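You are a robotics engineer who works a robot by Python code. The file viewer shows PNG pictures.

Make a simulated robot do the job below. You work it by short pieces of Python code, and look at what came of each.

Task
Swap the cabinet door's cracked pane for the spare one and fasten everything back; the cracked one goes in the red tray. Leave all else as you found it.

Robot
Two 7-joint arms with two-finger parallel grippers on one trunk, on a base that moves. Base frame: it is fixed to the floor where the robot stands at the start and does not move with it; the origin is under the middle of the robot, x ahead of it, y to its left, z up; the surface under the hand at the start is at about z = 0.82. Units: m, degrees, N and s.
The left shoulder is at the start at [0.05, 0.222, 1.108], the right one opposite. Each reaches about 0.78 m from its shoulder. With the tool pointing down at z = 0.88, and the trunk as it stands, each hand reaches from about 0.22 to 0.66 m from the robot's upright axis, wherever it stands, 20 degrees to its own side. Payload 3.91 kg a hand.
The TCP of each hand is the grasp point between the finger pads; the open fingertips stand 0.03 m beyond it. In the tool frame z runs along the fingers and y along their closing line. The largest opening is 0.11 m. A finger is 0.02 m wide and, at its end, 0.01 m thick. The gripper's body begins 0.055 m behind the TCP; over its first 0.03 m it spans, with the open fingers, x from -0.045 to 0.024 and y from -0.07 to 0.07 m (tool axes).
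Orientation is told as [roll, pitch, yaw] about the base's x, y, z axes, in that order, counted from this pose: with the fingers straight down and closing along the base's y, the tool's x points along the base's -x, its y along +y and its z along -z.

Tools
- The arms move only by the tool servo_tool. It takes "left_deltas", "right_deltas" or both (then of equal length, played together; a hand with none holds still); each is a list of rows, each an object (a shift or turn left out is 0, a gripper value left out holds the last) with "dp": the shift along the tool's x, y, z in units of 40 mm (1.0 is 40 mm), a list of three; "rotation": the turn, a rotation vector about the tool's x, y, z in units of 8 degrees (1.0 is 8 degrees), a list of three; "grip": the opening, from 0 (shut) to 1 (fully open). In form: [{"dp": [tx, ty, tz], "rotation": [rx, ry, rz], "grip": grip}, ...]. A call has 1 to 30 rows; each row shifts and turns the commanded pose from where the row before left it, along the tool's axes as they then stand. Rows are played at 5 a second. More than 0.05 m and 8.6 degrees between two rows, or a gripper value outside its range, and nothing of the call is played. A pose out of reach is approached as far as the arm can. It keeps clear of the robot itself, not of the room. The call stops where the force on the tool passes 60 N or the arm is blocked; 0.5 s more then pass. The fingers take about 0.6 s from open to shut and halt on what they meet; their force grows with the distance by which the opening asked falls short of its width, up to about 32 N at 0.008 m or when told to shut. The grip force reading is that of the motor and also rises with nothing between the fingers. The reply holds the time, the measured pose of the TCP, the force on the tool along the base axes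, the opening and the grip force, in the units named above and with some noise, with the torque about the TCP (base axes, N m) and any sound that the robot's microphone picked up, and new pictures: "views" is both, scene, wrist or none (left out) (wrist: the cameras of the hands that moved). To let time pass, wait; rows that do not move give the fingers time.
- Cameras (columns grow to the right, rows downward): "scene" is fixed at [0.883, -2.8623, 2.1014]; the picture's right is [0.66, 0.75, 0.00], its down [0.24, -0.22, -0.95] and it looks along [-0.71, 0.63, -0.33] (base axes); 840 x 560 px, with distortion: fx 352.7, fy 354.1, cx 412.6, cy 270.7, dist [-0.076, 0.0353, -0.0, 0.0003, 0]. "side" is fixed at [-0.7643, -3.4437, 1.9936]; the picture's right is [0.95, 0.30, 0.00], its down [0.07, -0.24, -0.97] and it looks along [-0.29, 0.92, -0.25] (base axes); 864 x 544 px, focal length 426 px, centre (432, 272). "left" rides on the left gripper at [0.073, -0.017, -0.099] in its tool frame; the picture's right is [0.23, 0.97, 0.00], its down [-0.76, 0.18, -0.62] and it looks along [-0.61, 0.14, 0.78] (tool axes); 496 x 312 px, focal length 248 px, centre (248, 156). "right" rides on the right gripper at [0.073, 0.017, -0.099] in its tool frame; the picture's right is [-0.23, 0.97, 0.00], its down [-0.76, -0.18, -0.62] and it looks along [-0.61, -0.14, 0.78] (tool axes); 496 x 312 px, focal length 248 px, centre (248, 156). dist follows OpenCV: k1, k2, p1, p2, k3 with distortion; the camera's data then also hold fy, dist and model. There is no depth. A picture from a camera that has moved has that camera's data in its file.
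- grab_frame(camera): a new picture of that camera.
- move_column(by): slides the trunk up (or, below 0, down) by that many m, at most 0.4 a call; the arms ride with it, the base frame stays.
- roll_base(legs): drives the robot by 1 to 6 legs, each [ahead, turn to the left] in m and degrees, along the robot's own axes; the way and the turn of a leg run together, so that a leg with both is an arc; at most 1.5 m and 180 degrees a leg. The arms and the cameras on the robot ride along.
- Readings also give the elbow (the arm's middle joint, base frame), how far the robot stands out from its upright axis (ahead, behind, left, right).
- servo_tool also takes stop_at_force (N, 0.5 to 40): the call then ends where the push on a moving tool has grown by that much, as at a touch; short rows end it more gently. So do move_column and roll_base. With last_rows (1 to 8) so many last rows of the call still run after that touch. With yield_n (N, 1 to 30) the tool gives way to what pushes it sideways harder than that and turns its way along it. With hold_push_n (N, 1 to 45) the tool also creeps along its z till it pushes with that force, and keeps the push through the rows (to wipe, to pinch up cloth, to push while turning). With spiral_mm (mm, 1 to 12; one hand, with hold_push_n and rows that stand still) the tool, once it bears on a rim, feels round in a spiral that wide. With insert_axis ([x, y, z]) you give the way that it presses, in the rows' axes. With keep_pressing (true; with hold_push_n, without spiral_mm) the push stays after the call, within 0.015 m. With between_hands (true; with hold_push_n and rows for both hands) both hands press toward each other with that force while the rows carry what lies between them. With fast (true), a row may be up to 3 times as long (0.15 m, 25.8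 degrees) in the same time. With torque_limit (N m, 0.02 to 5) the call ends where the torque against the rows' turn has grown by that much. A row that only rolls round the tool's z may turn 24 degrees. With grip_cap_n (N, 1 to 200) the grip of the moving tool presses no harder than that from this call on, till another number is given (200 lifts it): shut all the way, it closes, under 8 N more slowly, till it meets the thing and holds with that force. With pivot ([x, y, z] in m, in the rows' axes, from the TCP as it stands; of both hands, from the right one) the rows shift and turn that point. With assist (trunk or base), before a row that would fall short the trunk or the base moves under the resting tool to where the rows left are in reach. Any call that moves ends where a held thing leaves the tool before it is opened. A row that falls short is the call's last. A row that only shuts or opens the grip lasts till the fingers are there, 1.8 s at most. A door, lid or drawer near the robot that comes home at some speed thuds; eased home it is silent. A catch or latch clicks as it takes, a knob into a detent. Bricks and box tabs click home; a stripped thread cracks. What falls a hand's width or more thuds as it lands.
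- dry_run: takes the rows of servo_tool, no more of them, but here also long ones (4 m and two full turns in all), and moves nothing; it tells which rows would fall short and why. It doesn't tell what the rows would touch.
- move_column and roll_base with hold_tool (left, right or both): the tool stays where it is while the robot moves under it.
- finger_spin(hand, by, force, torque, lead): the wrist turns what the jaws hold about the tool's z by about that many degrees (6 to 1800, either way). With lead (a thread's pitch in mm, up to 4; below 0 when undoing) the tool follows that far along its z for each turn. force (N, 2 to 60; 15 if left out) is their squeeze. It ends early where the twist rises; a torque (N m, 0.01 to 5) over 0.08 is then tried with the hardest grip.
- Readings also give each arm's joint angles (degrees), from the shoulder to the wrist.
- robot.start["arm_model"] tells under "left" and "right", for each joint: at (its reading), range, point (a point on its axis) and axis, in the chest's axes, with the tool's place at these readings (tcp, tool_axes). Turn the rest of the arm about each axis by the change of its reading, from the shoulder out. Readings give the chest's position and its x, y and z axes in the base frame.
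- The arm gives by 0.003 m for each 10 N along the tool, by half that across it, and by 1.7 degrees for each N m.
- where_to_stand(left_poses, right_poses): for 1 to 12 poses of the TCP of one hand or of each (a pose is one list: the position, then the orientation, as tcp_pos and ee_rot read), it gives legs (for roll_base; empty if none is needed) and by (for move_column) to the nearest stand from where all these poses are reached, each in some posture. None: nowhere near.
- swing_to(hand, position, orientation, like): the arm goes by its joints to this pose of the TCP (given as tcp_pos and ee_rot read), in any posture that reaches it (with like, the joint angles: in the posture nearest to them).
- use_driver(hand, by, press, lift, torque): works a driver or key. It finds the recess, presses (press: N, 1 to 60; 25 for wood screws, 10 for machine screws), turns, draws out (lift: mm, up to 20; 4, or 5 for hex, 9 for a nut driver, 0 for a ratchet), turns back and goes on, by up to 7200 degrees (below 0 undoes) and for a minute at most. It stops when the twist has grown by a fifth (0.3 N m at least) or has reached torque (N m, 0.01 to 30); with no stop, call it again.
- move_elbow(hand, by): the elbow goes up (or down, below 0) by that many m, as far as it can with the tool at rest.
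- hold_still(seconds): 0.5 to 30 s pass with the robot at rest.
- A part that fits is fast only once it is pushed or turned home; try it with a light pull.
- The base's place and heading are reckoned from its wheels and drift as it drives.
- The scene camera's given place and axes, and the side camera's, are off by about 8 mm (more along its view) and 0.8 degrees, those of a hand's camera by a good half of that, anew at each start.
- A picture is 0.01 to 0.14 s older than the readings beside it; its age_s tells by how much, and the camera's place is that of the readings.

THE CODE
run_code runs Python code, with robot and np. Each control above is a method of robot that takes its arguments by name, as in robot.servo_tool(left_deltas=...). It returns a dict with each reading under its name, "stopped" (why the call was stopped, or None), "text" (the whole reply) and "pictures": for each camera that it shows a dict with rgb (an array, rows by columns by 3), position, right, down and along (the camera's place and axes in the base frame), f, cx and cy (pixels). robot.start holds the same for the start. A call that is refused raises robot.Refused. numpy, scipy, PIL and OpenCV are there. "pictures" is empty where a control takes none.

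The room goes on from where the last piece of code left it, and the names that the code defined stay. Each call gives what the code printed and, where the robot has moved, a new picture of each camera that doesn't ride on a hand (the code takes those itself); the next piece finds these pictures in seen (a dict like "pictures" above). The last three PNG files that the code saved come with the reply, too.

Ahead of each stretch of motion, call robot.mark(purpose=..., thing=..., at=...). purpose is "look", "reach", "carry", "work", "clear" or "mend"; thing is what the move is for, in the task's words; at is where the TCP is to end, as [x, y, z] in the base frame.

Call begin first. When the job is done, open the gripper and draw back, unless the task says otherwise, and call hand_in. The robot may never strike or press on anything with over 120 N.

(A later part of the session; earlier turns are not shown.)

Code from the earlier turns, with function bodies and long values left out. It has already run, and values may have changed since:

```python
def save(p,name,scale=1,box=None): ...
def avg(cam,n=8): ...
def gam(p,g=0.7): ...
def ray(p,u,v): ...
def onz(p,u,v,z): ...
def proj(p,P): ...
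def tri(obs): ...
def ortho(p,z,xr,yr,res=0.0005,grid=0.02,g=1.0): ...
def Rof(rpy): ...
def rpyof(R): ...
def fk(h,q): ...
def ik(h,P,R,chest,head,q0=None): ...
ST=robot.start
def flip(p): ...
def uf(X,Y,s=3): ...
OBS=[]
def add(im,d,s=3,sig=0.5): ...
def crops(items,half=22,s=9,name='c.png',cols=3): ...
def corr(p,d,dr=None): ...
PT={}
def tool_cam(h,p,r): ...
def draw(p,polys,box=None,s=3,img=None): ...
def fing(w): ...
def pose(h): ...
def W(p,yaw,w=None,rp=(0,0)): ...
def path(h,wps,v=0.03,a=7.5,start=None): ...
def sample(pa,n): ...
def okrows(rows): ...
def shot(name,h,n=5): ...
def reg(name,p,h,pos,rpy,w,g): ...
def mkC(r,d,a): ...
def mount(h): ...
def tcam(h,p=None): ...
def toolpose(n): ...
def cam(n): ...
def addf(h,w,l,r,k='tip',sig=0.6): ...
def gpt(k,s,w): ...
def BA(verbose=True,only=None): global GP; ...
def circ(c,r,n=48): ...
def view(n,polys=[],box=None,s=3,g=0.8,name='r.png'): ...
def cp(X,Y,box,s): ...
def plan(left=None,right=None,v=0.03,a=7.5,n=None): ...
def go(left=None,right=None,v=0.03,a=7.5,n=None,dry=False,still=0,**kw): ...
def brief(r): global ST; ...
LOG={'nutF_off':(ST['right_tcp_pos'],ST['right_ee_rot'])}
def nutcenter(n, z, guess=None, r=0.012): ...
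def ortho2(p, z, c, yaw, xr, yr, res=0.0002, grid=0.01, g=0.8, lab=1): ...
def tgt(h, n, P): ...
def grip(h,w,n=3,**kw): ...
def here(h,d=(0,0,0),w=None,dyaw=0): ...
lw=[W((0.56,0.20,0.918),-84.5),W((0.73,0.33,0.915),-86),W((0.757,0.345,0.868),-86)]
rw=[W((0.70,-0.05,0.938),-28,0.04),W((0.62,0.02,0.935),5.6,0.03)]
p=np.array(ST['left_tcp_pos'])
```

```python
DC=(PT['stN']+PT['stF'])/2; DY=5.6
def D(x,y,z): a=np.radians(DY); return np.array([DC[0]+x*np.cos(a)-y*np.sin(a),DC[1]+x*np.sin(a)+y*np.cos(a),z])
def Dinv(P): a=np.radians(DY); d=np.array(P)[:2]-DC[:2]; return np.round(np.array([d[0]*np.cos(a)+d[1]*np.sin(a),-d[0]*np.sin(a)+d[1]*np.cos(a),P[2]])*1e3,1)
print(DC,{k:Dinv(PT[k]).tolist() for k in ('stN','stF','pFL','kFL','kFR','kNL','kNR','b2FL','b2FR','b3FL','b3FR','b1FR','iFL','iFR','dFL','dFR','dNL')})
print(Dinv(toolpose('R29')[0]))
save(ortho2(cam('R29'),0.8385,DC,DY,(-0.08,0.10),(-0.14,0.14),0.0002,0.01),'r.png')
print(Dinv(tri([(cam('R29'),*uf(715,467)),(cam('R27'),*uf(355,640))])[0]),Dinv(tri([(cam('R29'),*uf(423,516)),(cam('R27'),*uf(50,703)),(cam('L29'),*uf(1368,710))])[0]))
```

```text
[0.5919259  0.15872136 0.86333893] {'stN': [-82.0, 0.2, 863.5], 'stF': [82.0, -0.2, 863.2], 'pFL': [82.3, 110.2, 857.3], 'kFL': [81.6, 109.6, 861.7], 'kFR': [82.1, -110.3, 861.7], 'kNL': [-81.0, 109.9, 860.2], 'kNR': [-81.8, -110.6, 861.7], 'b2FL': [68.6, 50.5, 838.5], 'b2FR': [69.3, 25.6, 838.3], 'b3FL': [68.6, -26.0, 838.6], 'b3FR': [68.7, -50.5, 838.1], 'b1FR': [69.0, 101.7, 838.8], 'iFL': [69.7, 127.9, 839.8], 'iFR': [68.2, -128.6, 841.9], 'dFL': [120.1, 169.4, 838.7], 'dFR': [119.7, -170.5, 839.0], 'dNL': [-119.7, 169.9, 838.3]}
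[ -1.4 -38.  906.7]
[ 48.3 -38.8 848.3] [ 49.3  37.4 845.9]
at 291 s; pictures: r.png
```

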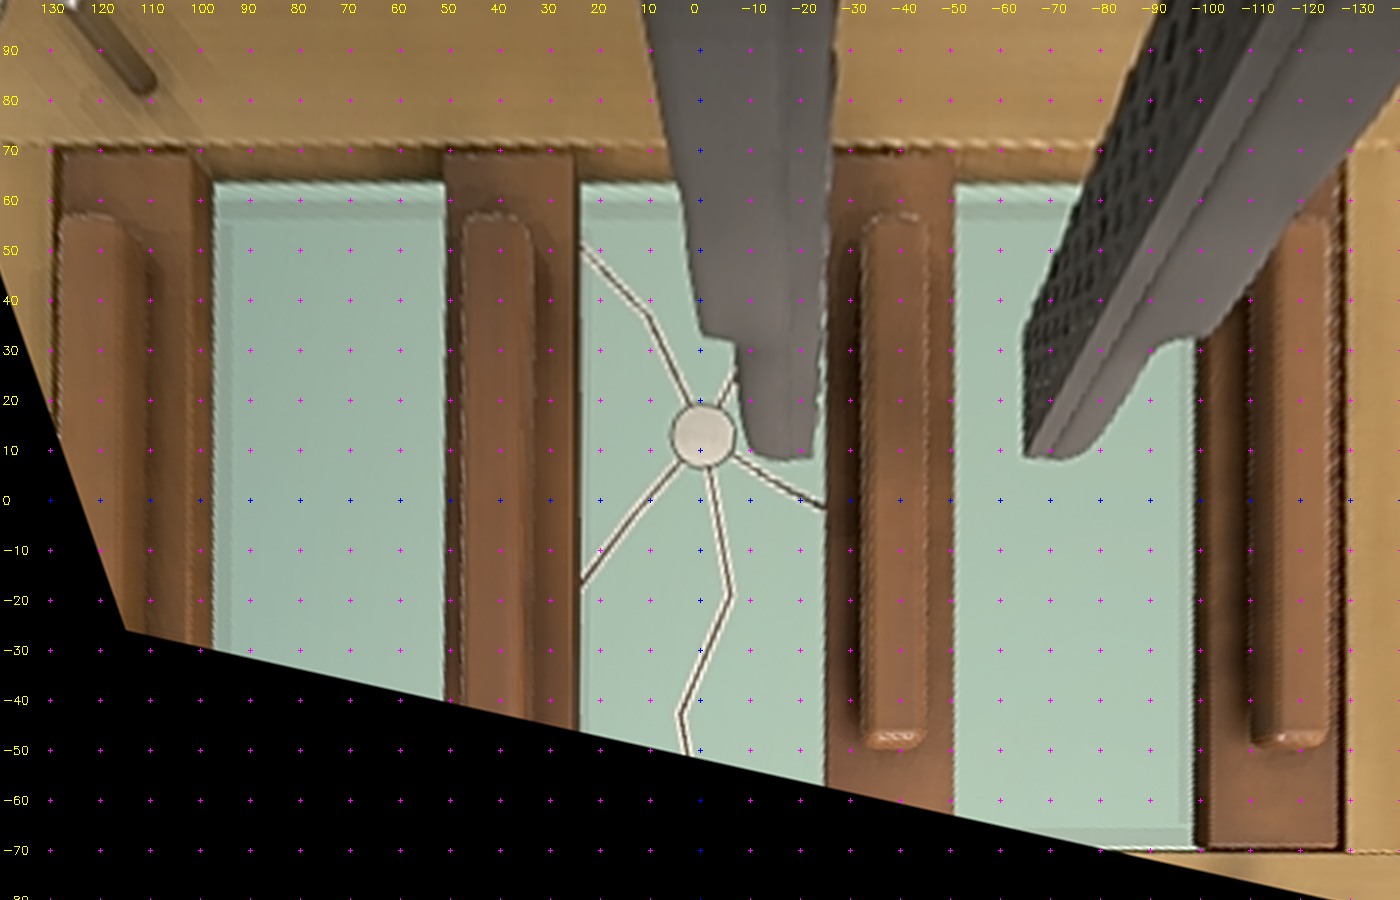

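```python
T=tgt('right','R29',D(0,-0.038,0.871))
go(right=[W(T+[0,0,0.015],5.6,0.026),W(T,5.6,0.022)],v=0.012)
shot('R30','right')
grip('right',0.0,n=2); shot('R31','right',8); LOG['b3_grasp']=(ST['right_tcp_pos'],ST['right_ee_rot'])
if np.linalg.norm(ST['right_contact_force'])<5:
    robot.mark(purpose='carry',thing='glazing bead right of the cracked pane',at=[0.52,-0.165,0.862])
    go(right=[here('right',(0,0,0.032))],v=0.005,stop_at_force=12,still=1)
shot('R32','right',8); view('R31',name='a.png'); view('R32');
```

```text
t=292.1 stopped=None chest=[0.1991, 0.1061, 1.1083]
 right p=[0.5954, 0.1216, 0.8695] rot=[0.1, 0.0, 5.9] F=[-1.0, 0.0, 0.5] T=[-0.01, 0.01, -0.01] w=0.0217 gf=0.0 q=[ 83.  19. -91. 100. -97.  88. -99.]
right joints allow a turn about the tool's z of: [280.0, -70.0]
R30 cam in tool [ 0.072   0.0156 -0.0997]
t=293.1 stopped=None chest=[0.1991, 0.1061, 1.1083]
 right p=[0.5954, 0.1216, 0.8694] rot=[0.0, 0.0, 5.9] F=[0.1, 0.3, -0.6] T=[0.01, 0.01, 0.01] w=0.0108 gf=32.6 q=[ 83.  19. -91. 100. -97.  88. -99.]
right joints allow a turn about the tool's z of: [280.0, -70.0]
R31 cam in tool [ 0.0721  0.0154 -0.0997]
t=295.1 stopped=None chest=[0.1991, 0.1061, 1.1083]
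 right p=[0.5968, 0.1201, 0.9029] rot=[0.0, 0.0, 5.9] F=[-0.7, 0.0, 0.0] T=[-0.01, -0.03, 0.01] w=0.0107 gf=31.7 q=[ 86.  19. -89. 101. -94.  91. -99.]
right joints allow a turn about the tool's z of: [270.0, -70.0]
R32 cam in tool [ 0.0727  0.0169 -0.0969]
at 295 s; pictures: scene, side, a.png, r.png
```

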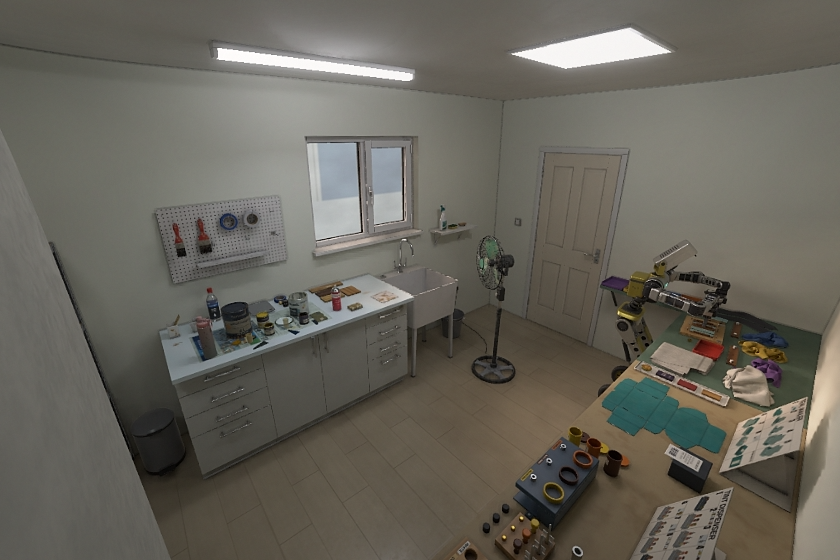

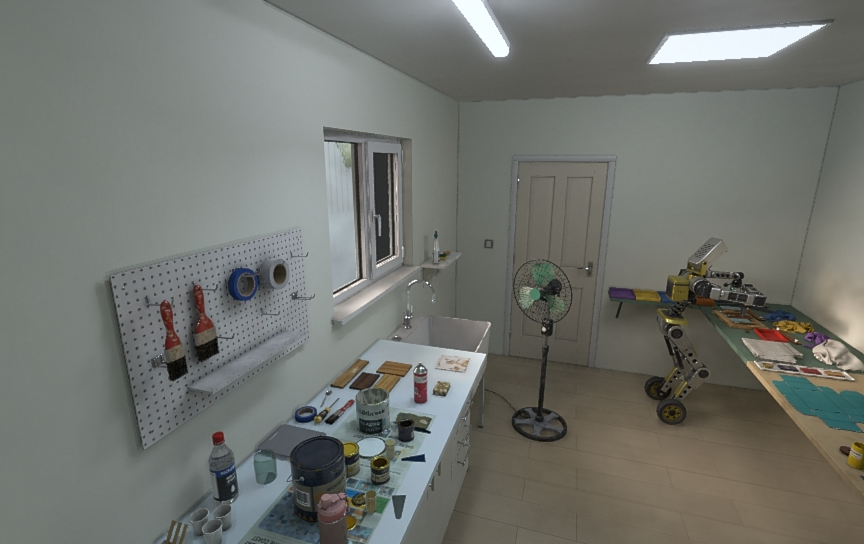

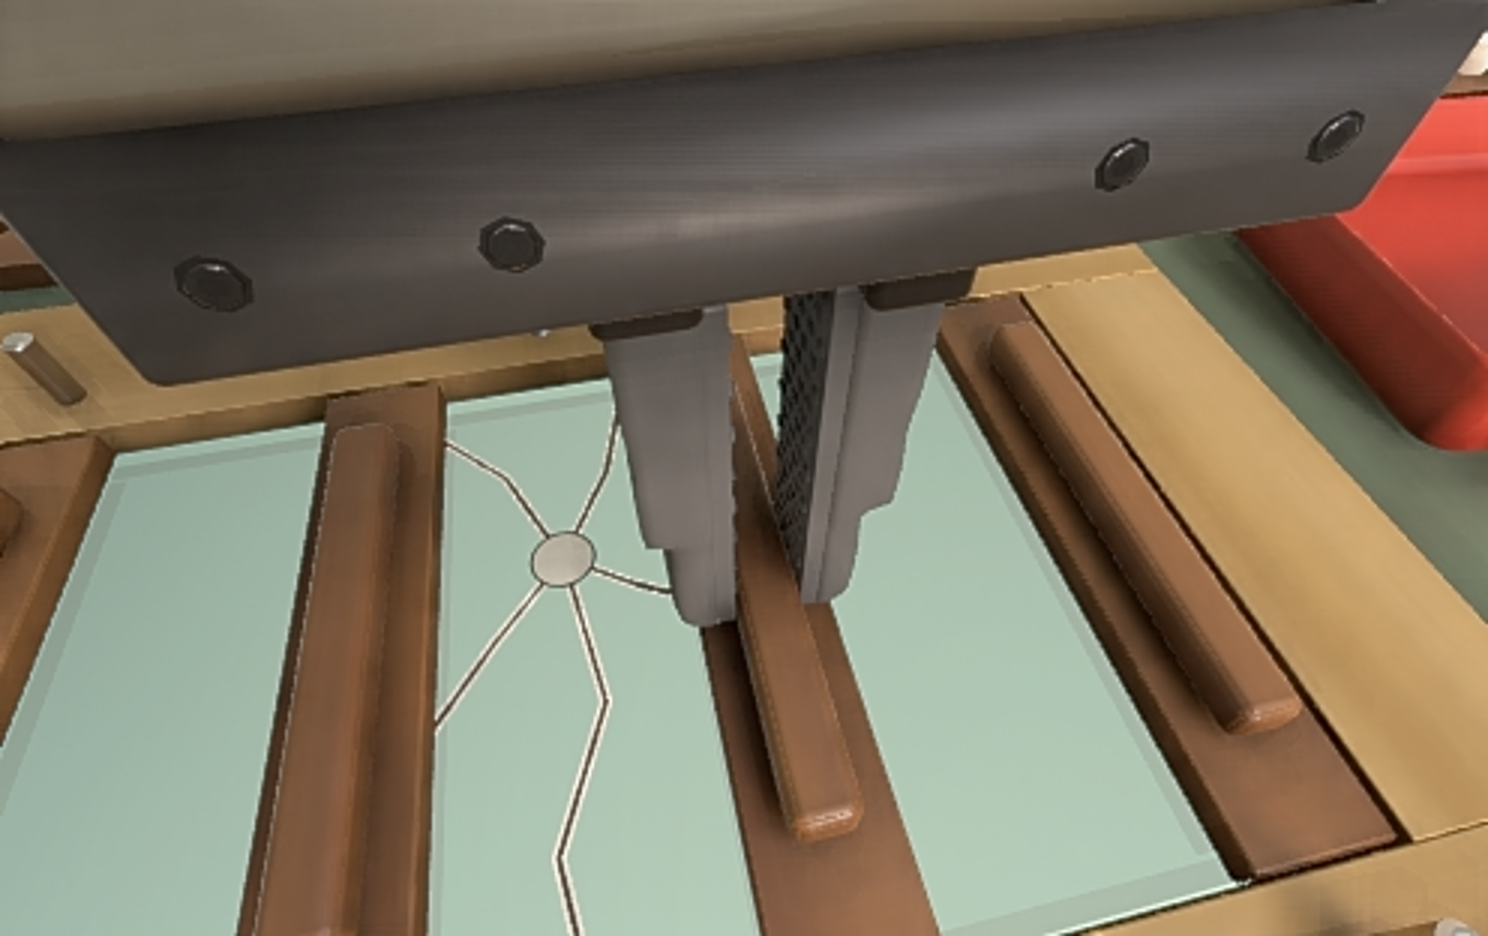

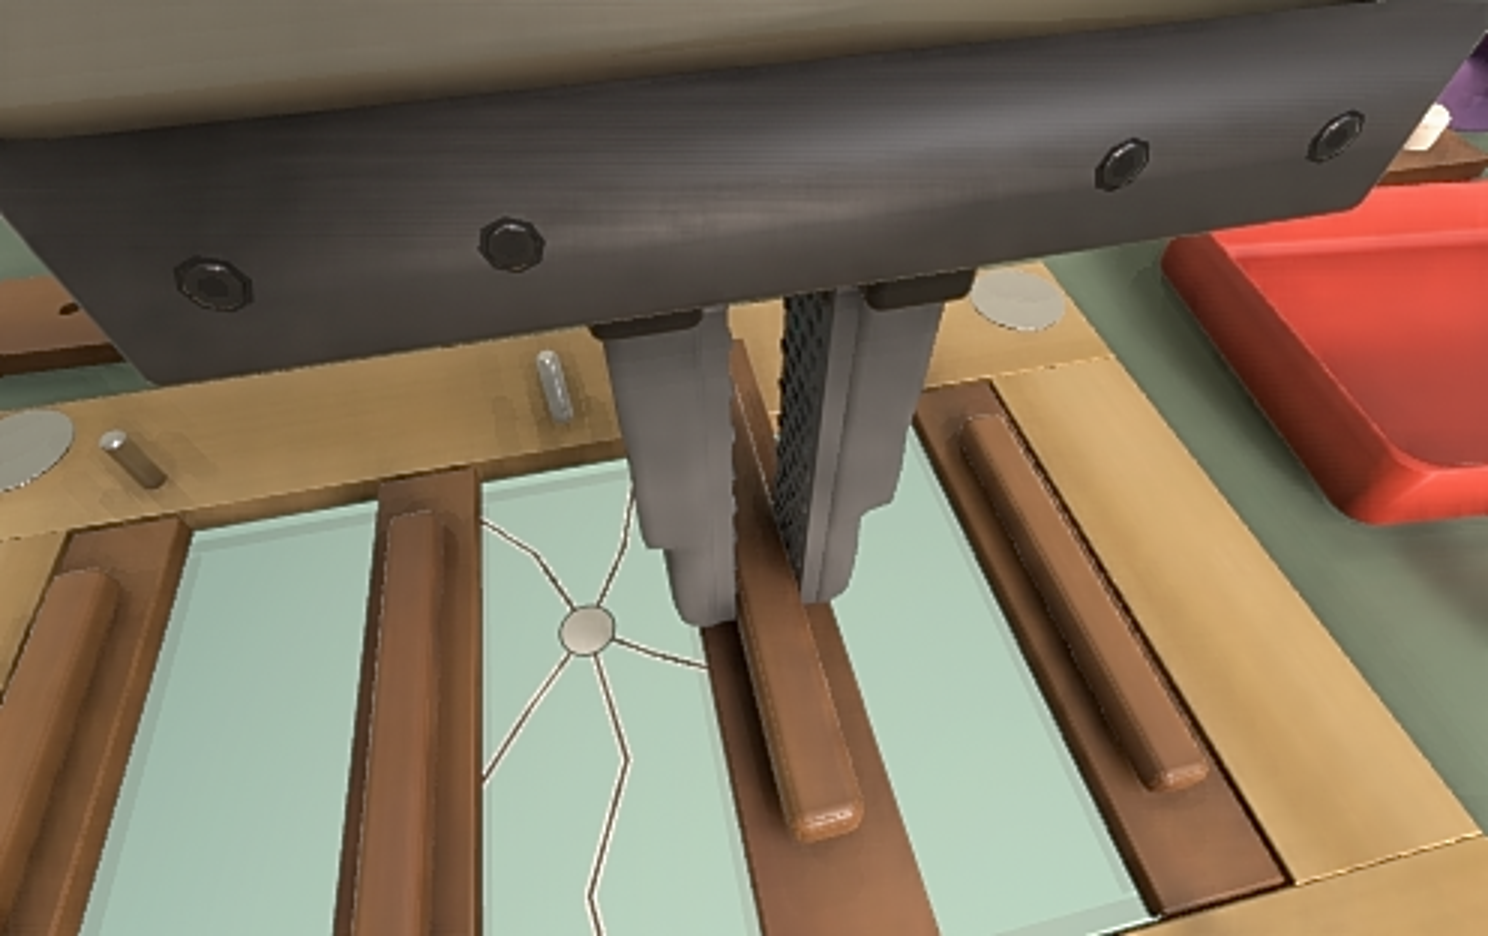

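```python
rw=[W((0.585,0.06,0.92),5.6),W((0.53,-0.13,0.915),3),W((0.525,-0.165,0.878),2)]
lw=[W((0.595,0.26,0.93),4,0.028),W(D(0,0.038,0.905),5.6,0.026)]
go(left=lw,right=rw,dry=True)
go(left=lw,right=rw,still=1); shot('L33','left',8); shot('R33','right')
go(right=[here('right',(0,0,-0.024))],v=0.003,stop_at_force=2.5)
LOG['b3_down']=(ST['right_tcp_pos'],ST['right_ee_rot']); shot('R34','right')
view('L33',name='l.png'); view('R34');
```

```text
12 every row is in reach
t=298.2 stopped=None chest=[0.1983, 0.105, 1.1121]
 left p=[0.589, 0.1957, 0.905] rot=[0.0, 0.0, 5.5] F=[-0.6, 0.4, 0.1] T=[-0.04, 0.01, 0.01] w=0.0258 gf=0.0 q=[  76.   26.  -77.  106.   80. -100.   80.]
 right p=[0.5216, -0.1654, 0.8759] rot=[0.2, 0.1, 1.9] F=[0.4, 0.9, -0.4] T=[-0.03, 0.0, -0.02] w=0.0107 gf=32.1 q=[  78.   81.  -89.  134.  -98.   84. -124.]
left joints allow a turn about the tool's z of: [250.0, -90.0] | right joints allow a turn about the tool's z of: [290.0, -40.0]
L33 cam in tool [ 0.0756 -0.0178 -0.1001]
R33 cam in tool [ 0.0702  0.0177 -0.0981]
t=299.9 stopped=stopped in row 6 (right hand): the force on the tool changed by as much as was asked; the commanded pose now lies on the row's line, as far along as the tool got chest=[0.1983, 0.105, 1.1121]
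 right p=[0.5227, -0.1641, 0.8683] rot=[0.2, 0.1, 1.9] F=[0.1, 1.1, 0.8] T=[-0.01, -0.02, 0.01] w=0.0107 gf=32.0 q=[  77.   81.  -90.  134. -100.   82. -124.]
right joints allow a turn about the tool's z of: [290.0, -40.0] | stopped in row 6 (right hand): the force on the tool changed by as much as was asked; the commanded pose now lies on the row's line, as far along as the tool got
R34 cam in tool [ 0.0724  0.0168 -0.0977]
at 300 s; pictures: scene, side, l.png, r.png
```

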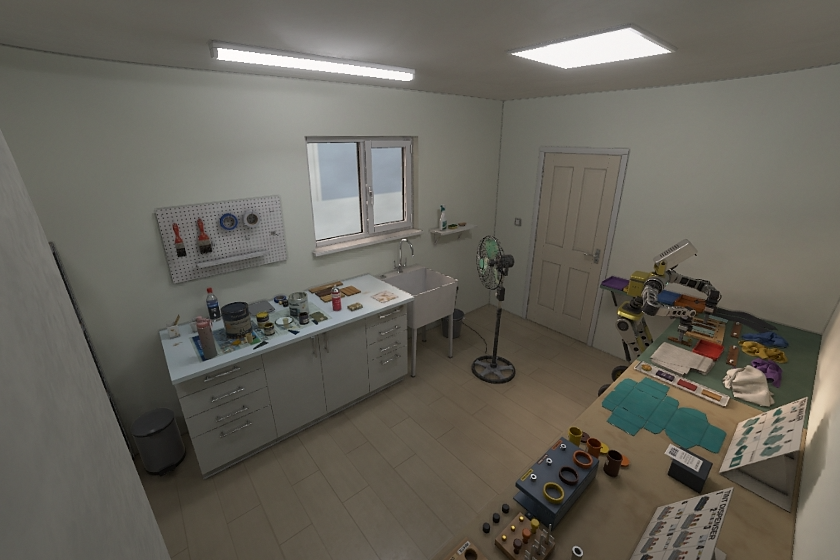

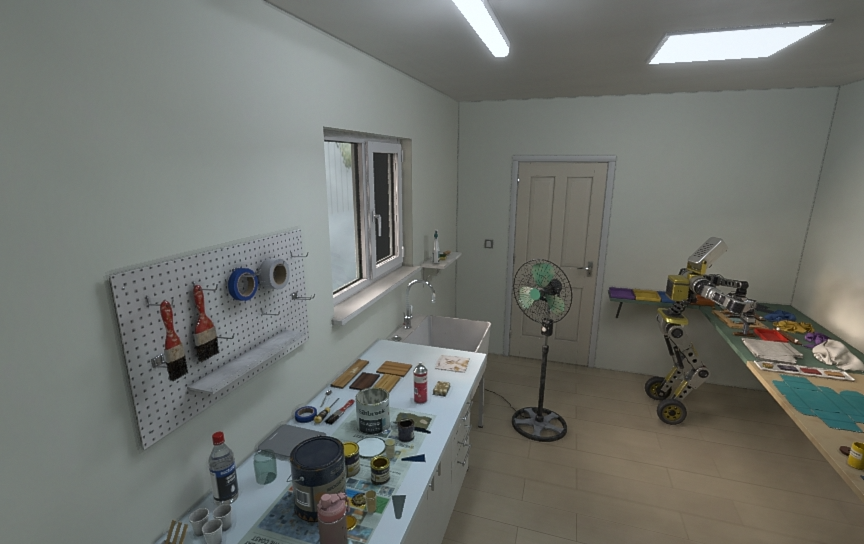

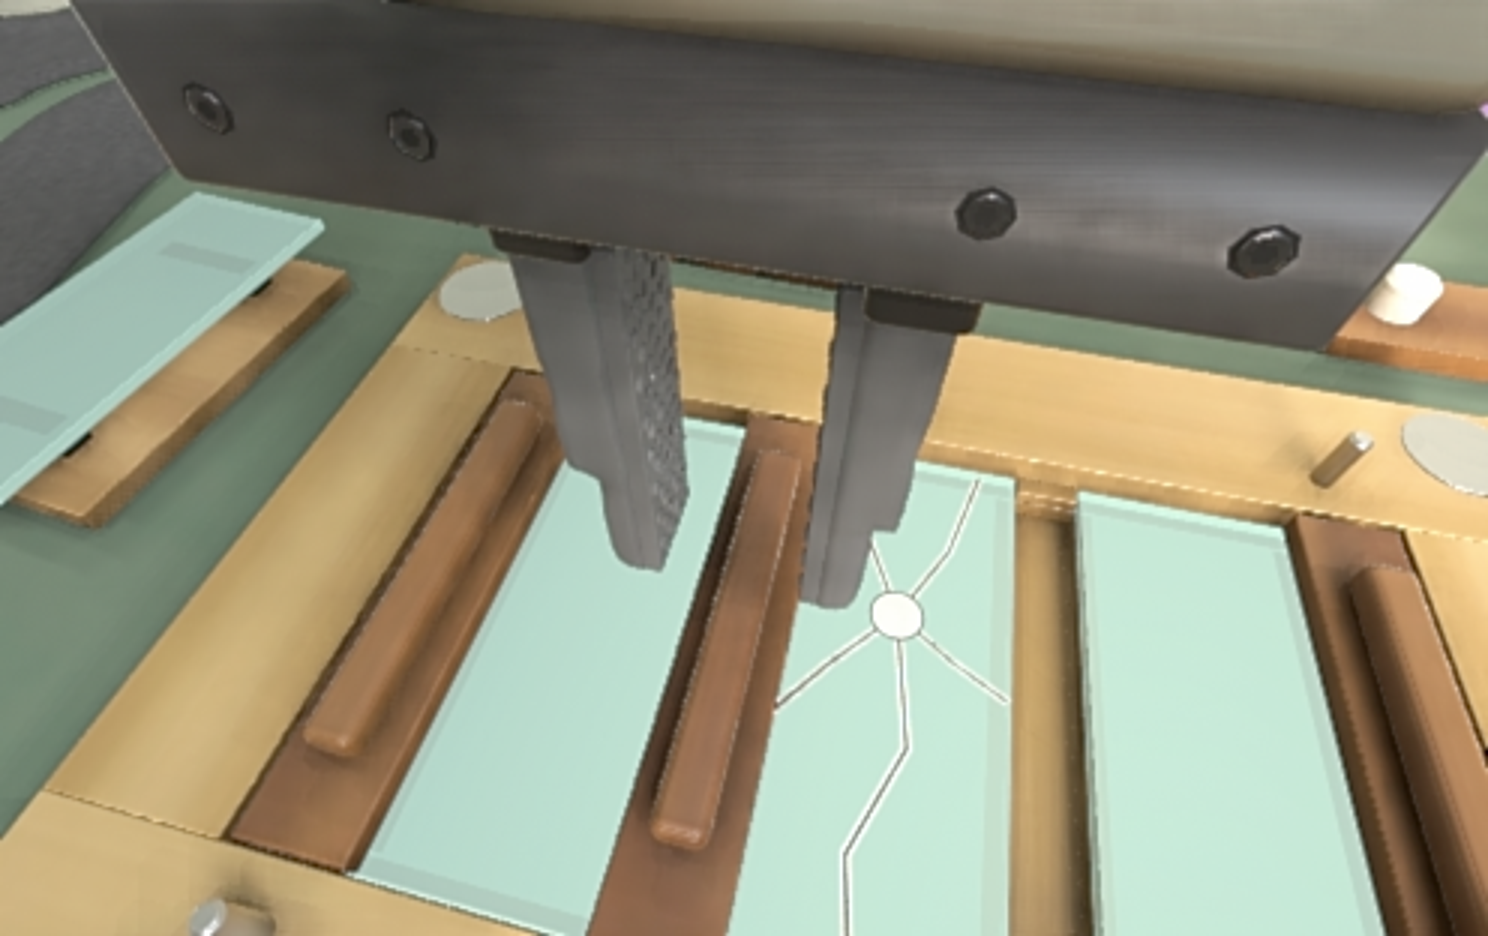

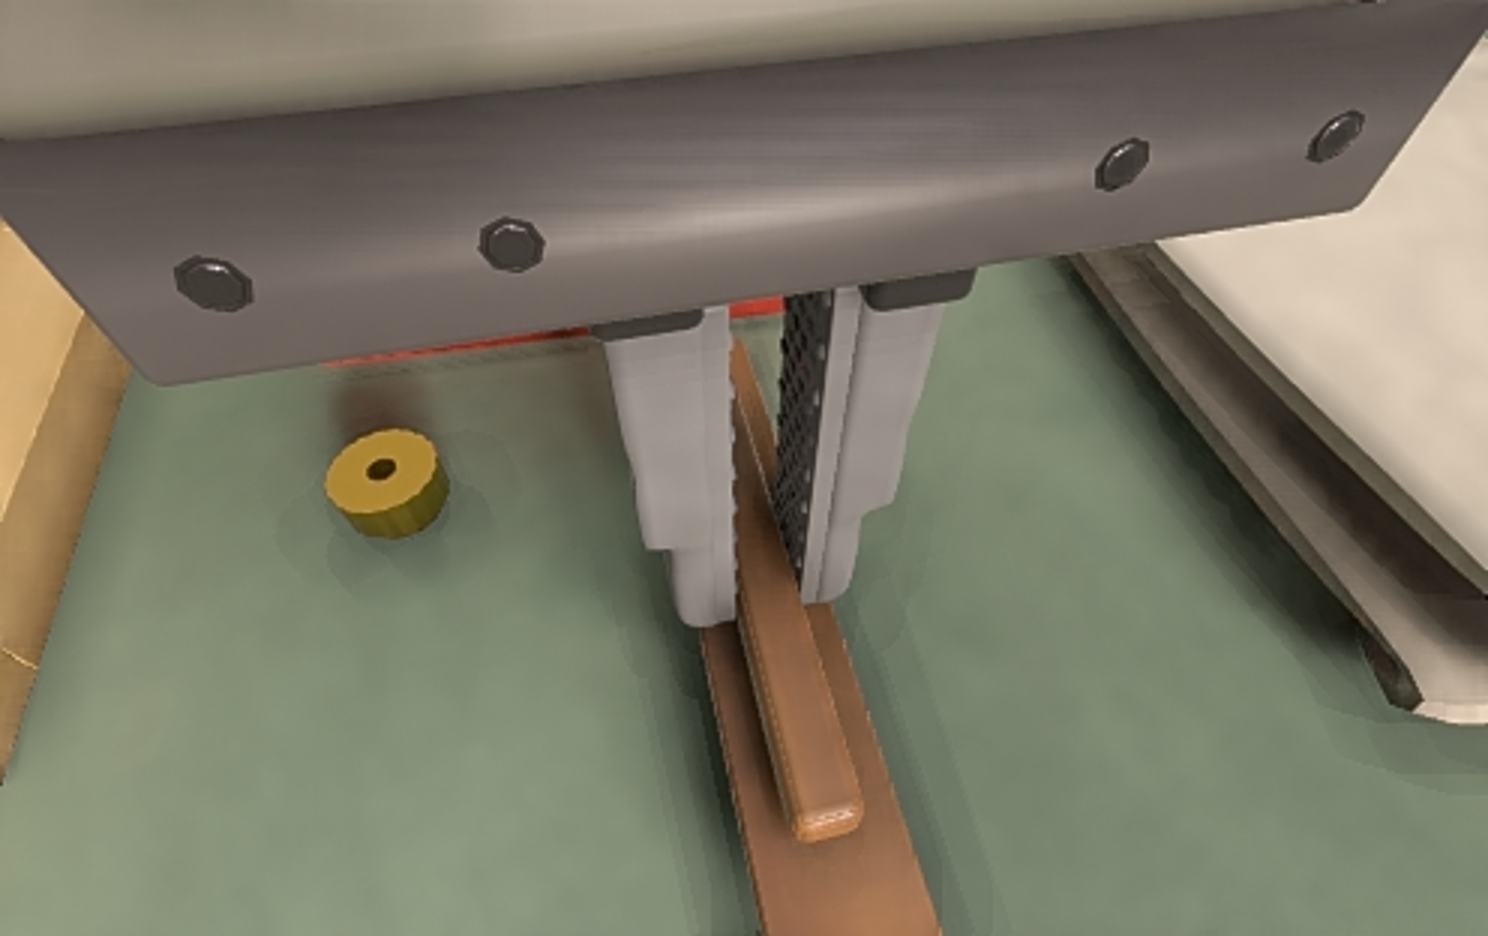

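```python
robot.mark(purpose='clear',thing='glazing bead right of the cracked pane',at=[0.56,-0.10,0.93])
grip('right',0.022,n=2); shot('R35','right')
add('L33',dict(crack=(896,615),c1=(907,748),c2=(845,854),pFR=(1360,440),pNL=(208,912),dFL=(462,254),jFL=(389,346),jNL=(45,791),iFL=(511,367),b2FL=(750,411)))
add('R32',dict(crack=(587,630),c1=(628,761),c2=(590,893),c3=(536,553),pFL=(114,438),stF=(547,356),jFR=(1115,355),jNR=(1481,834),iNR=(1294,885),b2FL=(379,483),b2FR=(474,468),b1FR=(181,517)))
BA(only=['pFR','pFL','crack','jFL','iNR']); print(Dinv(PT['pFR']),Dinv(toolpose('L33')[0]))
save(ortho2(cam('L33'),0.8315,DC,DY,(-0.08,0.09),(-0.13,0.13),0.0002,0.01),'l.png')
save(np.hstack([view(n,box=(190,140,340,312),s=4,name=None) for n in('R34','R35')]),'c.png')
```

```text
t=300.8 stopped=None chest=[0.1983, 0.105, 1.1121]
 right p=[0.5227, -0.1641, 0.8683] rot=[0.2, 0.1, 1.9] F=[0.0, 0.5, -0.4] T=[0.02, 0.03, 0.02] w=0.0221 gf=0.1 q=[  77.   81.  -90.  134. -100.   82. -124.]
right joints allow a turn about the tool's z of: [290.0, -40.0]
R35 cam in tool [ 0.0724  0.0168 -0.0977]
rms 0.7364051859026913 grip res [-0.6 -0.6  0.1 -0.2  0.2  0.1 -0.6  0.5 -0.3 -0.2  0.1 -0.  -0.1  0.4 -0.4 -0.1  0.6  0.9  0.1  0.2  0.3  0.6  0.2  0.7  0.2  0.8 -0.4 -0.4 -0.   0.5 -0.4
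 -1.2  0.1 -0.2 -0.3  1.1 -0.  -1.1 -0.4 -0.6 -0.2  0.2 -0.5  0.7 -0.4  0.8  1.4 -1.9 -0.2  0.8  0.4 -0.1  0.3  0.1 -0.5  0.   1.4 -0.3  1.7 -0.1  0.6 -1.6
  0.9 -1. ]
left [ 5.2 -0.9  0.6] [ 0.45  0.16 -0.3 ] sd [0.5 0.2 1.7] [0.07 0.13 0.09]
right [0.1 1.8 1. ] [-0.14  0.06 -0.31] sd [0.5 0.2 1.7] [0.07 0.13 0.08]
GP [ 22.6  25.3 -64.3  46.2   9.6  29.6   1.   -0.2] drift [-0.0006 -0.0026  0.0031] [-0.0005  0.      0.0008]
{'L0': [-0.1, -0.1, 0.1], 'L11': [0.7, -0.6, 0.3], 'L12': [0.6, 0.6, -0.1], 'L2': [-0.1, 0.2, -0.1], 'L21': [-1.0, -0.3, -0.7], 'L27': [0.4, 0.2, -0.1], 'L29': [0.1, -0.4, 0.4], 'L33': [-0.2, 0.2, -0.2], 'L9': [-0.1, -0.2, 0.6], 'R0': [0.0, 0.1, 0.0], 'R1': [-0.0, 0.0, 0.3], 'R11': [-1.7, 0.6, -0.3], 'R15': [0.2, 0.1, -0.6], 'R2': [1.0, 1.2, 0.1], 'R27': [-0.1, -0.6, 0.9], 'R29': [1.0, -0.0, -0.6], 'R3': [-0.4, -1.4, 0.1], 'R32': [-0.6, 0.4, 0.0], 'R4': [-0.1, 0.2, -0.1], 'R5': [0.0, -0.2, 0.1]}
crack [0.6082 0.1604 0.8318] [0.3 0.3 1.7]
iNR [0.5351 0.0214 0.8347] [ 2.7 20.7 31.4]
jFL [0.6448 0.3341 0.839 ] [0.5 0.5 1.8]
pFL [0.6632 0.2763 0.8571] [0.4 0.4 1.7]
pFR [0.6789 0.0606 0.8605] [3.3 2.4 3.2]
bad [('R1', 'kFR', array([-2.1, -0.1])), ('R1', 'sNR', array([ 0.4, -1.1])), ('R1', 'c2', array([0.7, 1.2])), ('L9', 'bnFL', array([ 0.2, -1.1])), ('L9', 'wNR', array([-0.1,  2. ])), ('L21', 'b2FR', array([-1.5, -0.6])), ('L21', 'b3FR', array([-1.1,  0. ]))]
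[  76.9 -106.2  860.5] [  0.5  37.3 904.8]
at 301 s; pictures: scene, side, l.png, c.png
```

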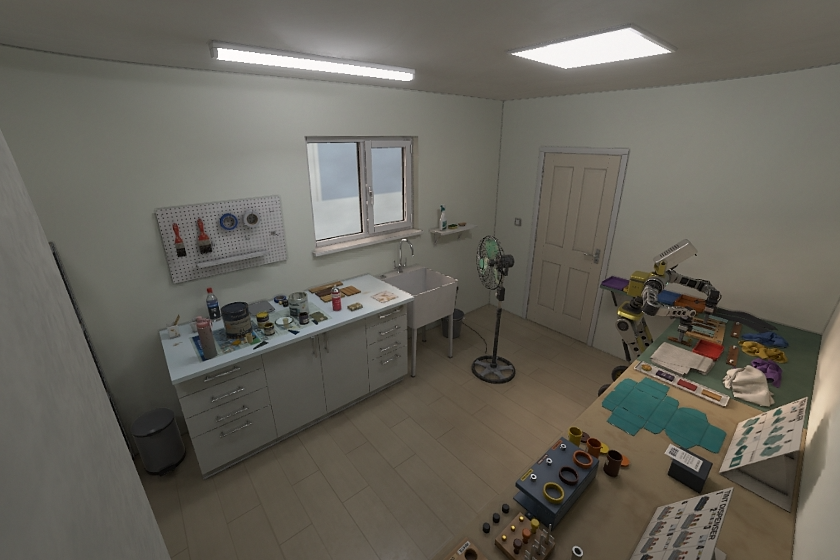

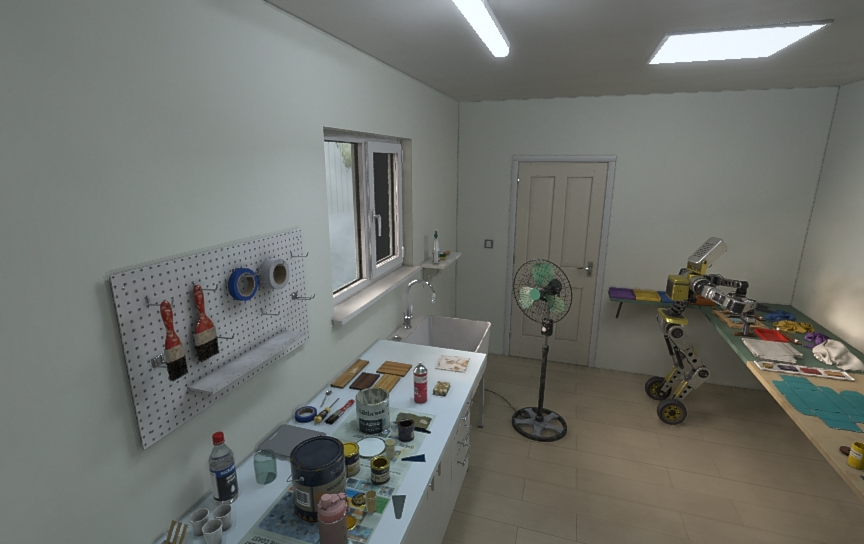

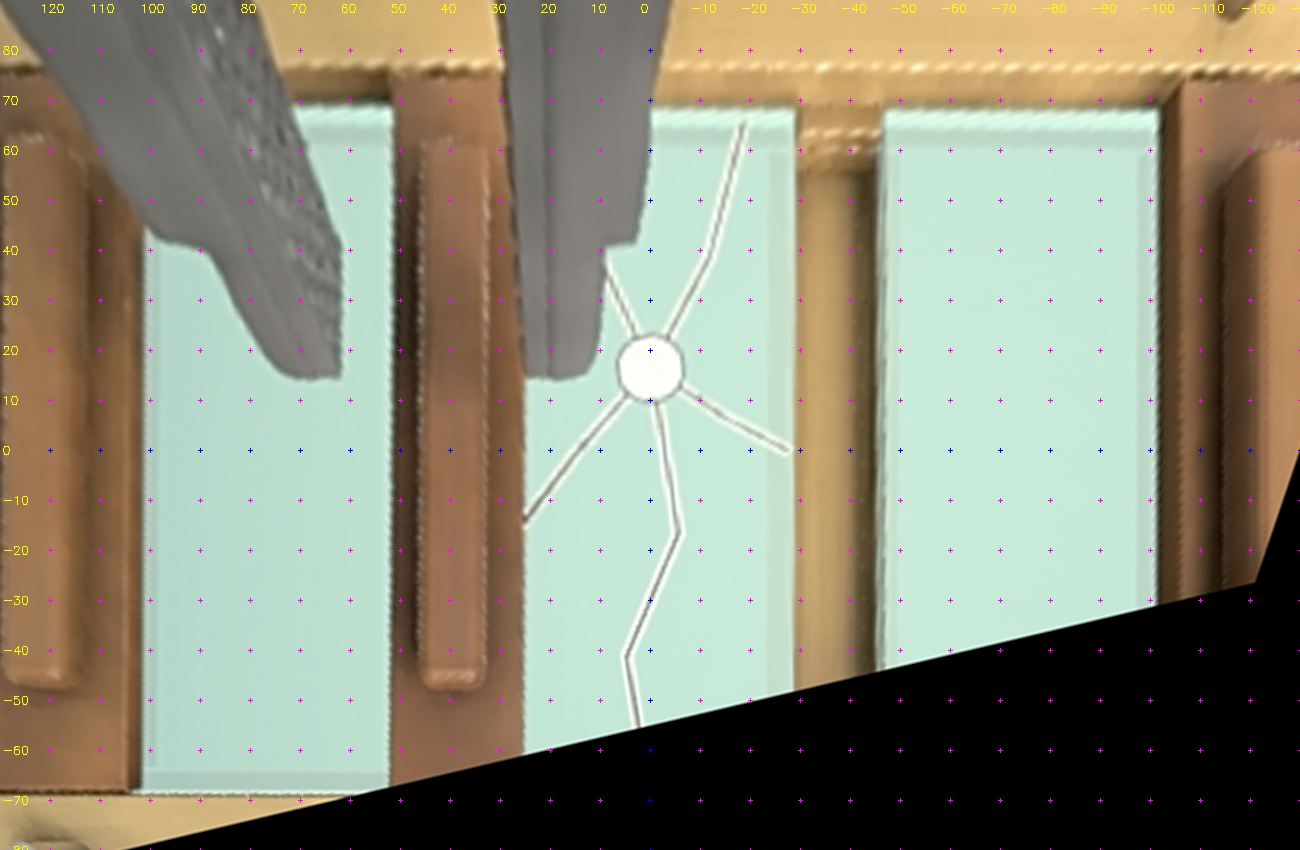

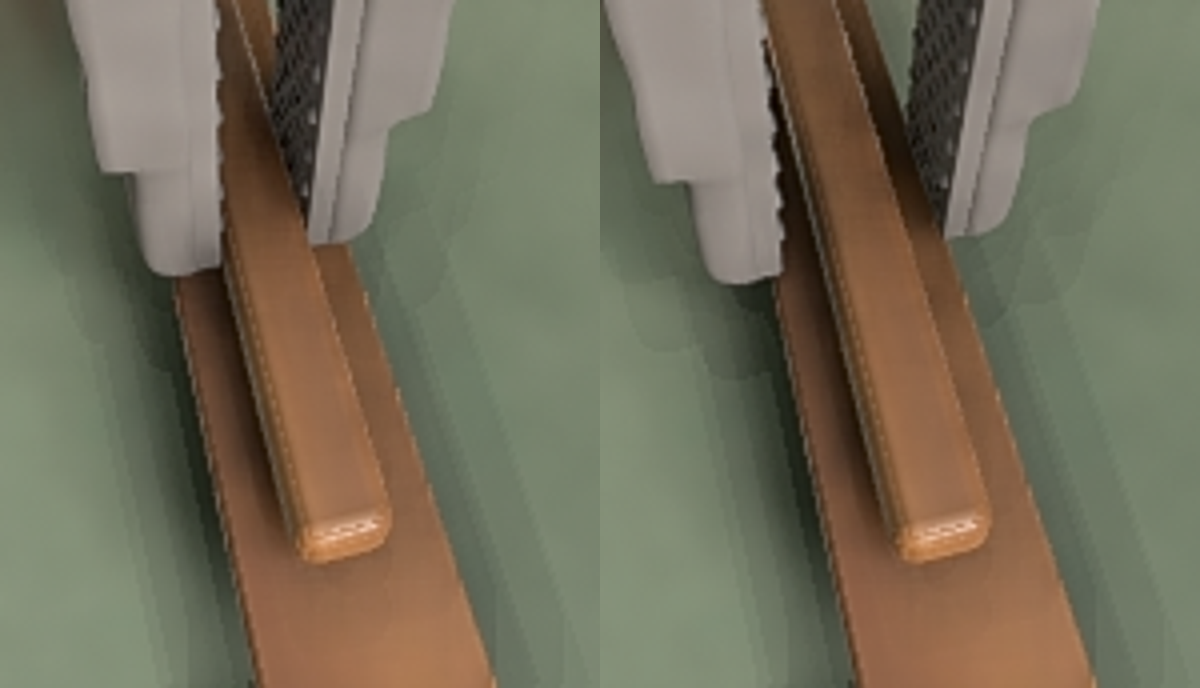

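```python
OBS[:]=[o for o in OBS if not (o[0]=='L21' and o[1] in('pFR','b2FR','b3FR'))]
robot.mark(purpose='reach',thing='glazing bead left of the cracked pane',at=D(0,0.038,0.871).tolist())
T=tgt('left','L33',D(0,0.038,0.871)); p=np.array(ST['right_tcp_pos'])
go(left=[W(T+[0,0,0.015],5.6,0.024),W(T,5.6,0.022)],right=[W(p+[0,0,0.028],2,0.024),W((0.55,-0.11,0.925),4,0.06)],v=0.015)
shot('L36','left'); shot('R36','right')
grip('left',0.0,n=2); shot('L37','left',8); LOG['b2_grasp']=(ST['left_tcp_pos'],ST['left_ee_rot'])
if np.linalg.norm(ST['left_contact_force'])<5:
    robot.mark(purpose='carry',thing='glazing bead left of the cracked pane',at=[0.495,0.36,0.868])
    go(left=[here('left',(0,0,0.034))],v=0.005,stop_at_force=12,still=1)
shot('L38','left',8); view('L38',name='l.png')
save(ortho(cam('L17'),0.82,(0.39,0.62),(0.28,0.52),0.0003,0.02,0.8),'a.png')
```

```text
t=302.9 stopped=None chest=[0.1983, 0.105, 1.1121]
 left p=[0.588, 0.1974, 0.871] rot=[0.0, 0.1, 5.5] F=[-1.0, -0.1, 0.2] T=[-0.01, 0.01, -0.02] w=0.022 gf=0.1 q=[ 72.  26. -80. 106.  76. -96.  78.]
 right p=[0.5499, -0.1108, 0.9238] rot=[-0.4, -0.2, 3.6] F=[-0.6, 0.0, -0.2] T=[0.0, -0.01, -0.01] w=0.0597 gf=0.1 q=[  84.   67.  -82.  130.  -91.   93. -116.]
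left joints allow a turn about the tool's z of: [250.0, -100.0] | right joints allow a turn about the tool's z of: [280.0, -50.0]
L36 cam in tool [ 0.0736 -0.0178 -0.0987]
R36 cam in tool [ 0.072   0.0155 -0.0994]
t=304.0 stopped=None chest=[0.1983, 0.105, 1.1121]
 left p=[0.5879, 0.1974, 0.8713] rot=[0.0, 0.1, 5.5] F=[-0.2, -0.4, 1.0] T=[0.02, -0.01, -0.01] w=0.0111 gf=31.5 q=[ 72.  26. -80. 106.  76. -96.  78.]
left joints allow a turn about the tool's z of: [250.0, -100.0]
L37 cam in tool [ 0.0737 -0.0179 -0.0987]
t=306.1 stopped=None chest=[0.1983, 0.105, 1.1121]
 left p=[0.5873, 0.1965, 0.905] rot=[0.0, 0.1, 5.5] F=[0.0, 0.5, -0.1] T=[-0.02, -0.01, -0.02] w=0.0111 gf=32.1 q=[  76.   26.  -77.  106.   79. -100.   79.]
left joints allow a turn about the tool's z of: [250.0, -90.0]
L38 cam in tool [ 0.0747 -0.0178 -0.1015]
at 306 s; pictures: scene, side, l.png, a.png
```

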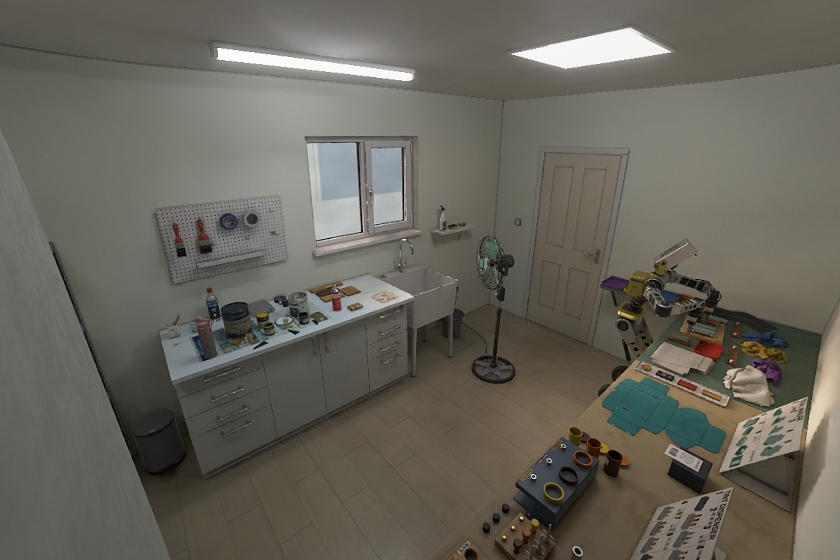

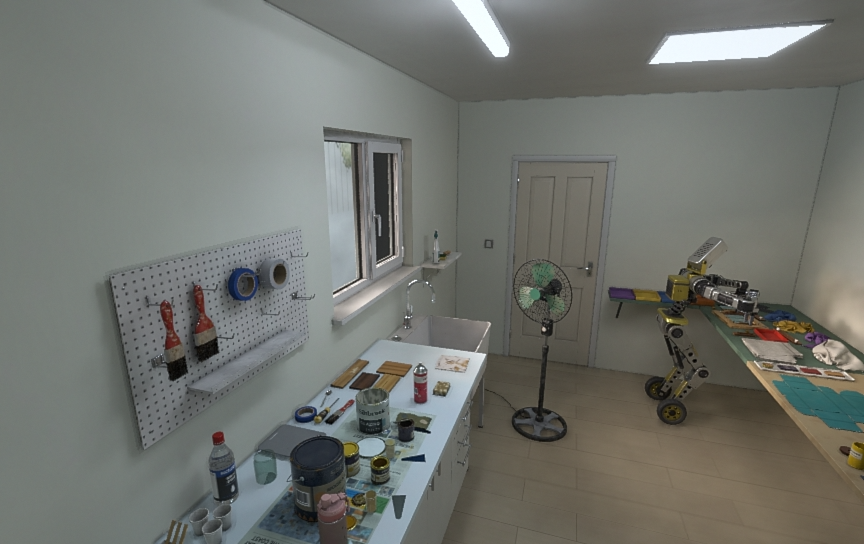

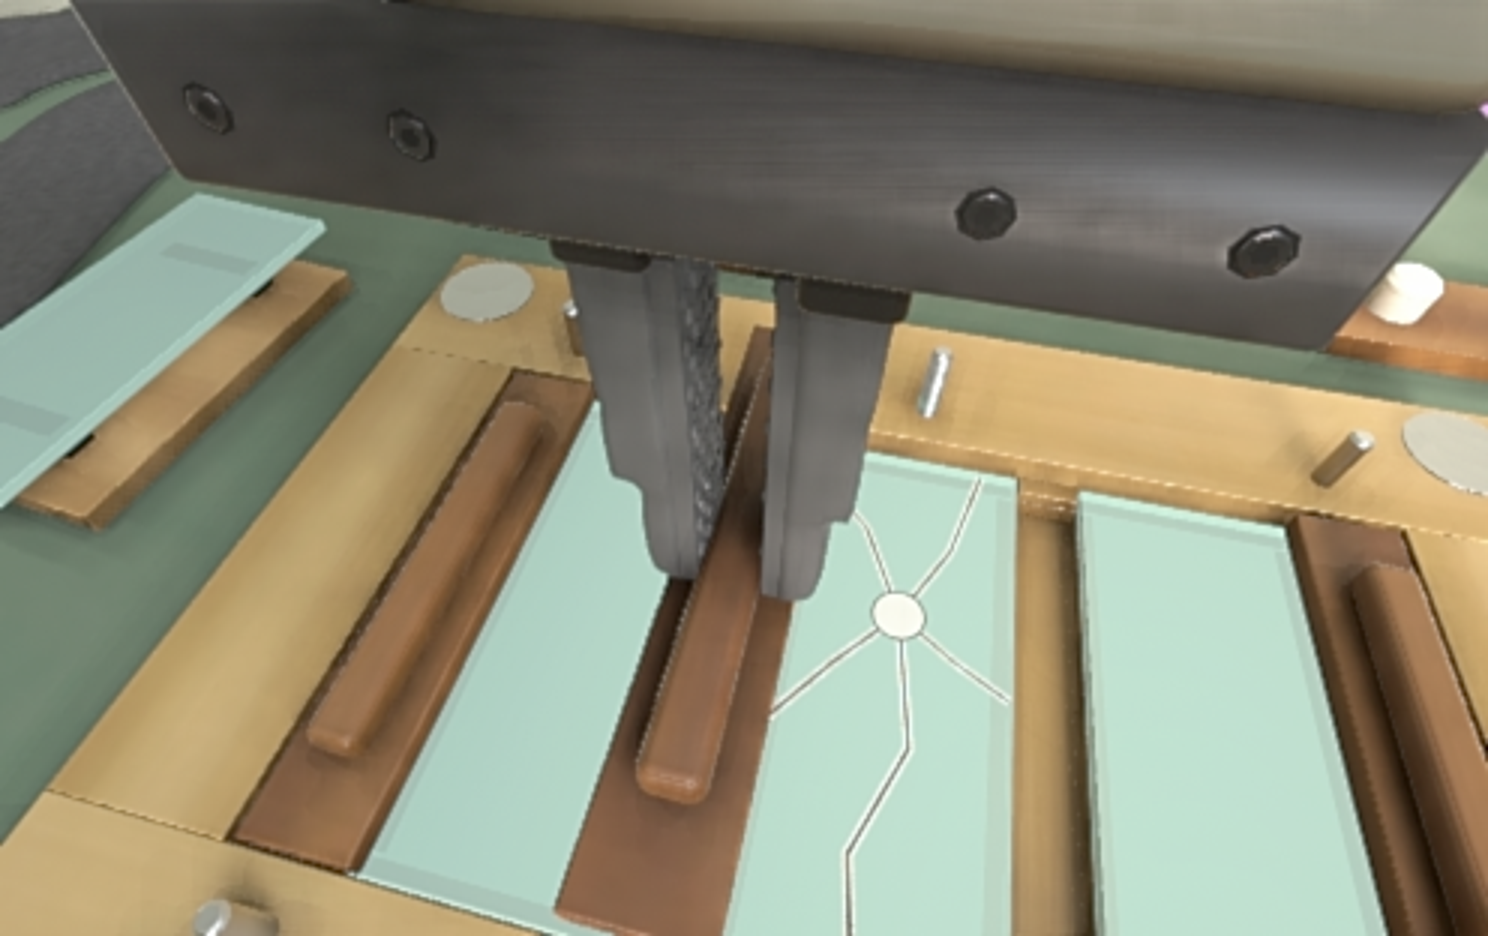

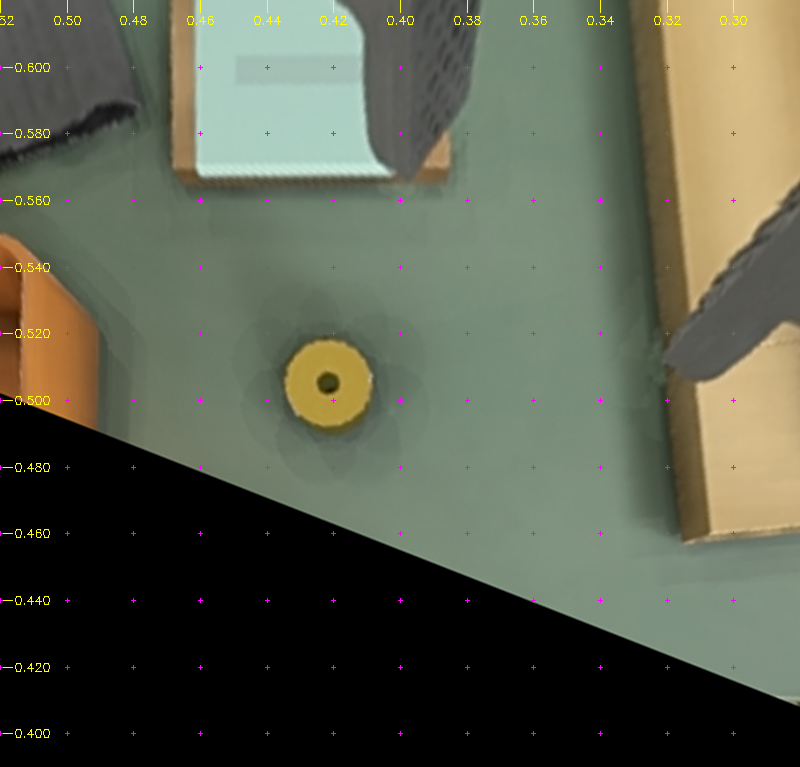

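```python
lw=[W((0.58,0.225,0.923),5.5),W((0.515,0.345,0.918),3.5),W((0.505,0.357,0.879),3)]
rw=[W((0.575,0.03,0.925),5,0.064),W(D(0,0,0.895),5.6,0.066)]
go(left=lw,right=rw,dry=True)
go(left=lw,right=rw,still=1); shot('L39','left'); shot('R39','right',8)
go(left=[here('left',(0,0,-0.016))],v=0.003,stop_at_force=2.5)
LOG['b2_down']=(ST['left_tcp_pos'],ST['left_ee_rot']); shot('L40','left')
view('L40',name='l.png'); view('R39');
```

```text
11 every row is in reach
t=309.0 stopped=None chest=[0.199, 0.1057, 1.1122]
 left p=[0.5042, 0.3571, 0.8789] rot=[0.1, 0.0, 3.0] F=[0.8, -0.2, -1.1] T=[0.02, -0.05, 0.0] w=0.0111 gf=31.7 q=[ 66.  64. -74. 131.  79. -93.  64.]
 right p=[0.5935, 0.161, 0.898] rot=[0.3, 0.0, 5.5] F=[-0.6, -0.3, -0.4] T=[-0.02, 0.0, 0.0] w=0.0654 gf=0.1 q=[ 84.  11. -88.  95. -96.  91. -97.]
left joints allow a turn about the tool's z of: [230.0, -110.0] | right joints allow a turn about the tool's z of: [270.0, -70.0]
L39 cam in tool [ 0.0744 -0.0188 -0.1002]
R39 cam in tool [ 0.0735  0.016  -0.096 ]
t=310.8 stopped=stopped in row 7 (left hand): the force on the tool changed by as much as was asked; the commanded pose now lies on the row's line, as far along as the tool got chest=[0.199, 0.1057, 1.1121]
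 left p=[0.5042, 0.3581, 0.8679] rot=[0.1, 0.1, 3.0] F=[-0.3, 0.7, -0.1] T=[-0.01, 0.05, 0.01] w=0.0111 gf=32.1 q=[ 65.  63. -74. 131.  77. -92.  64.]
left joints allow a turn about the tool's z of: [230.0, -110.0] | stopped in row 7 (left hand): the force on the tool changed by as much as was asked; the commanded pose now lies on the row's line, as far along as the tool got
L40 cam in tool [ 0.0741 -0.0199 -0.0975]
at 311 s; pictures: scene, side, l.png, r.png
```

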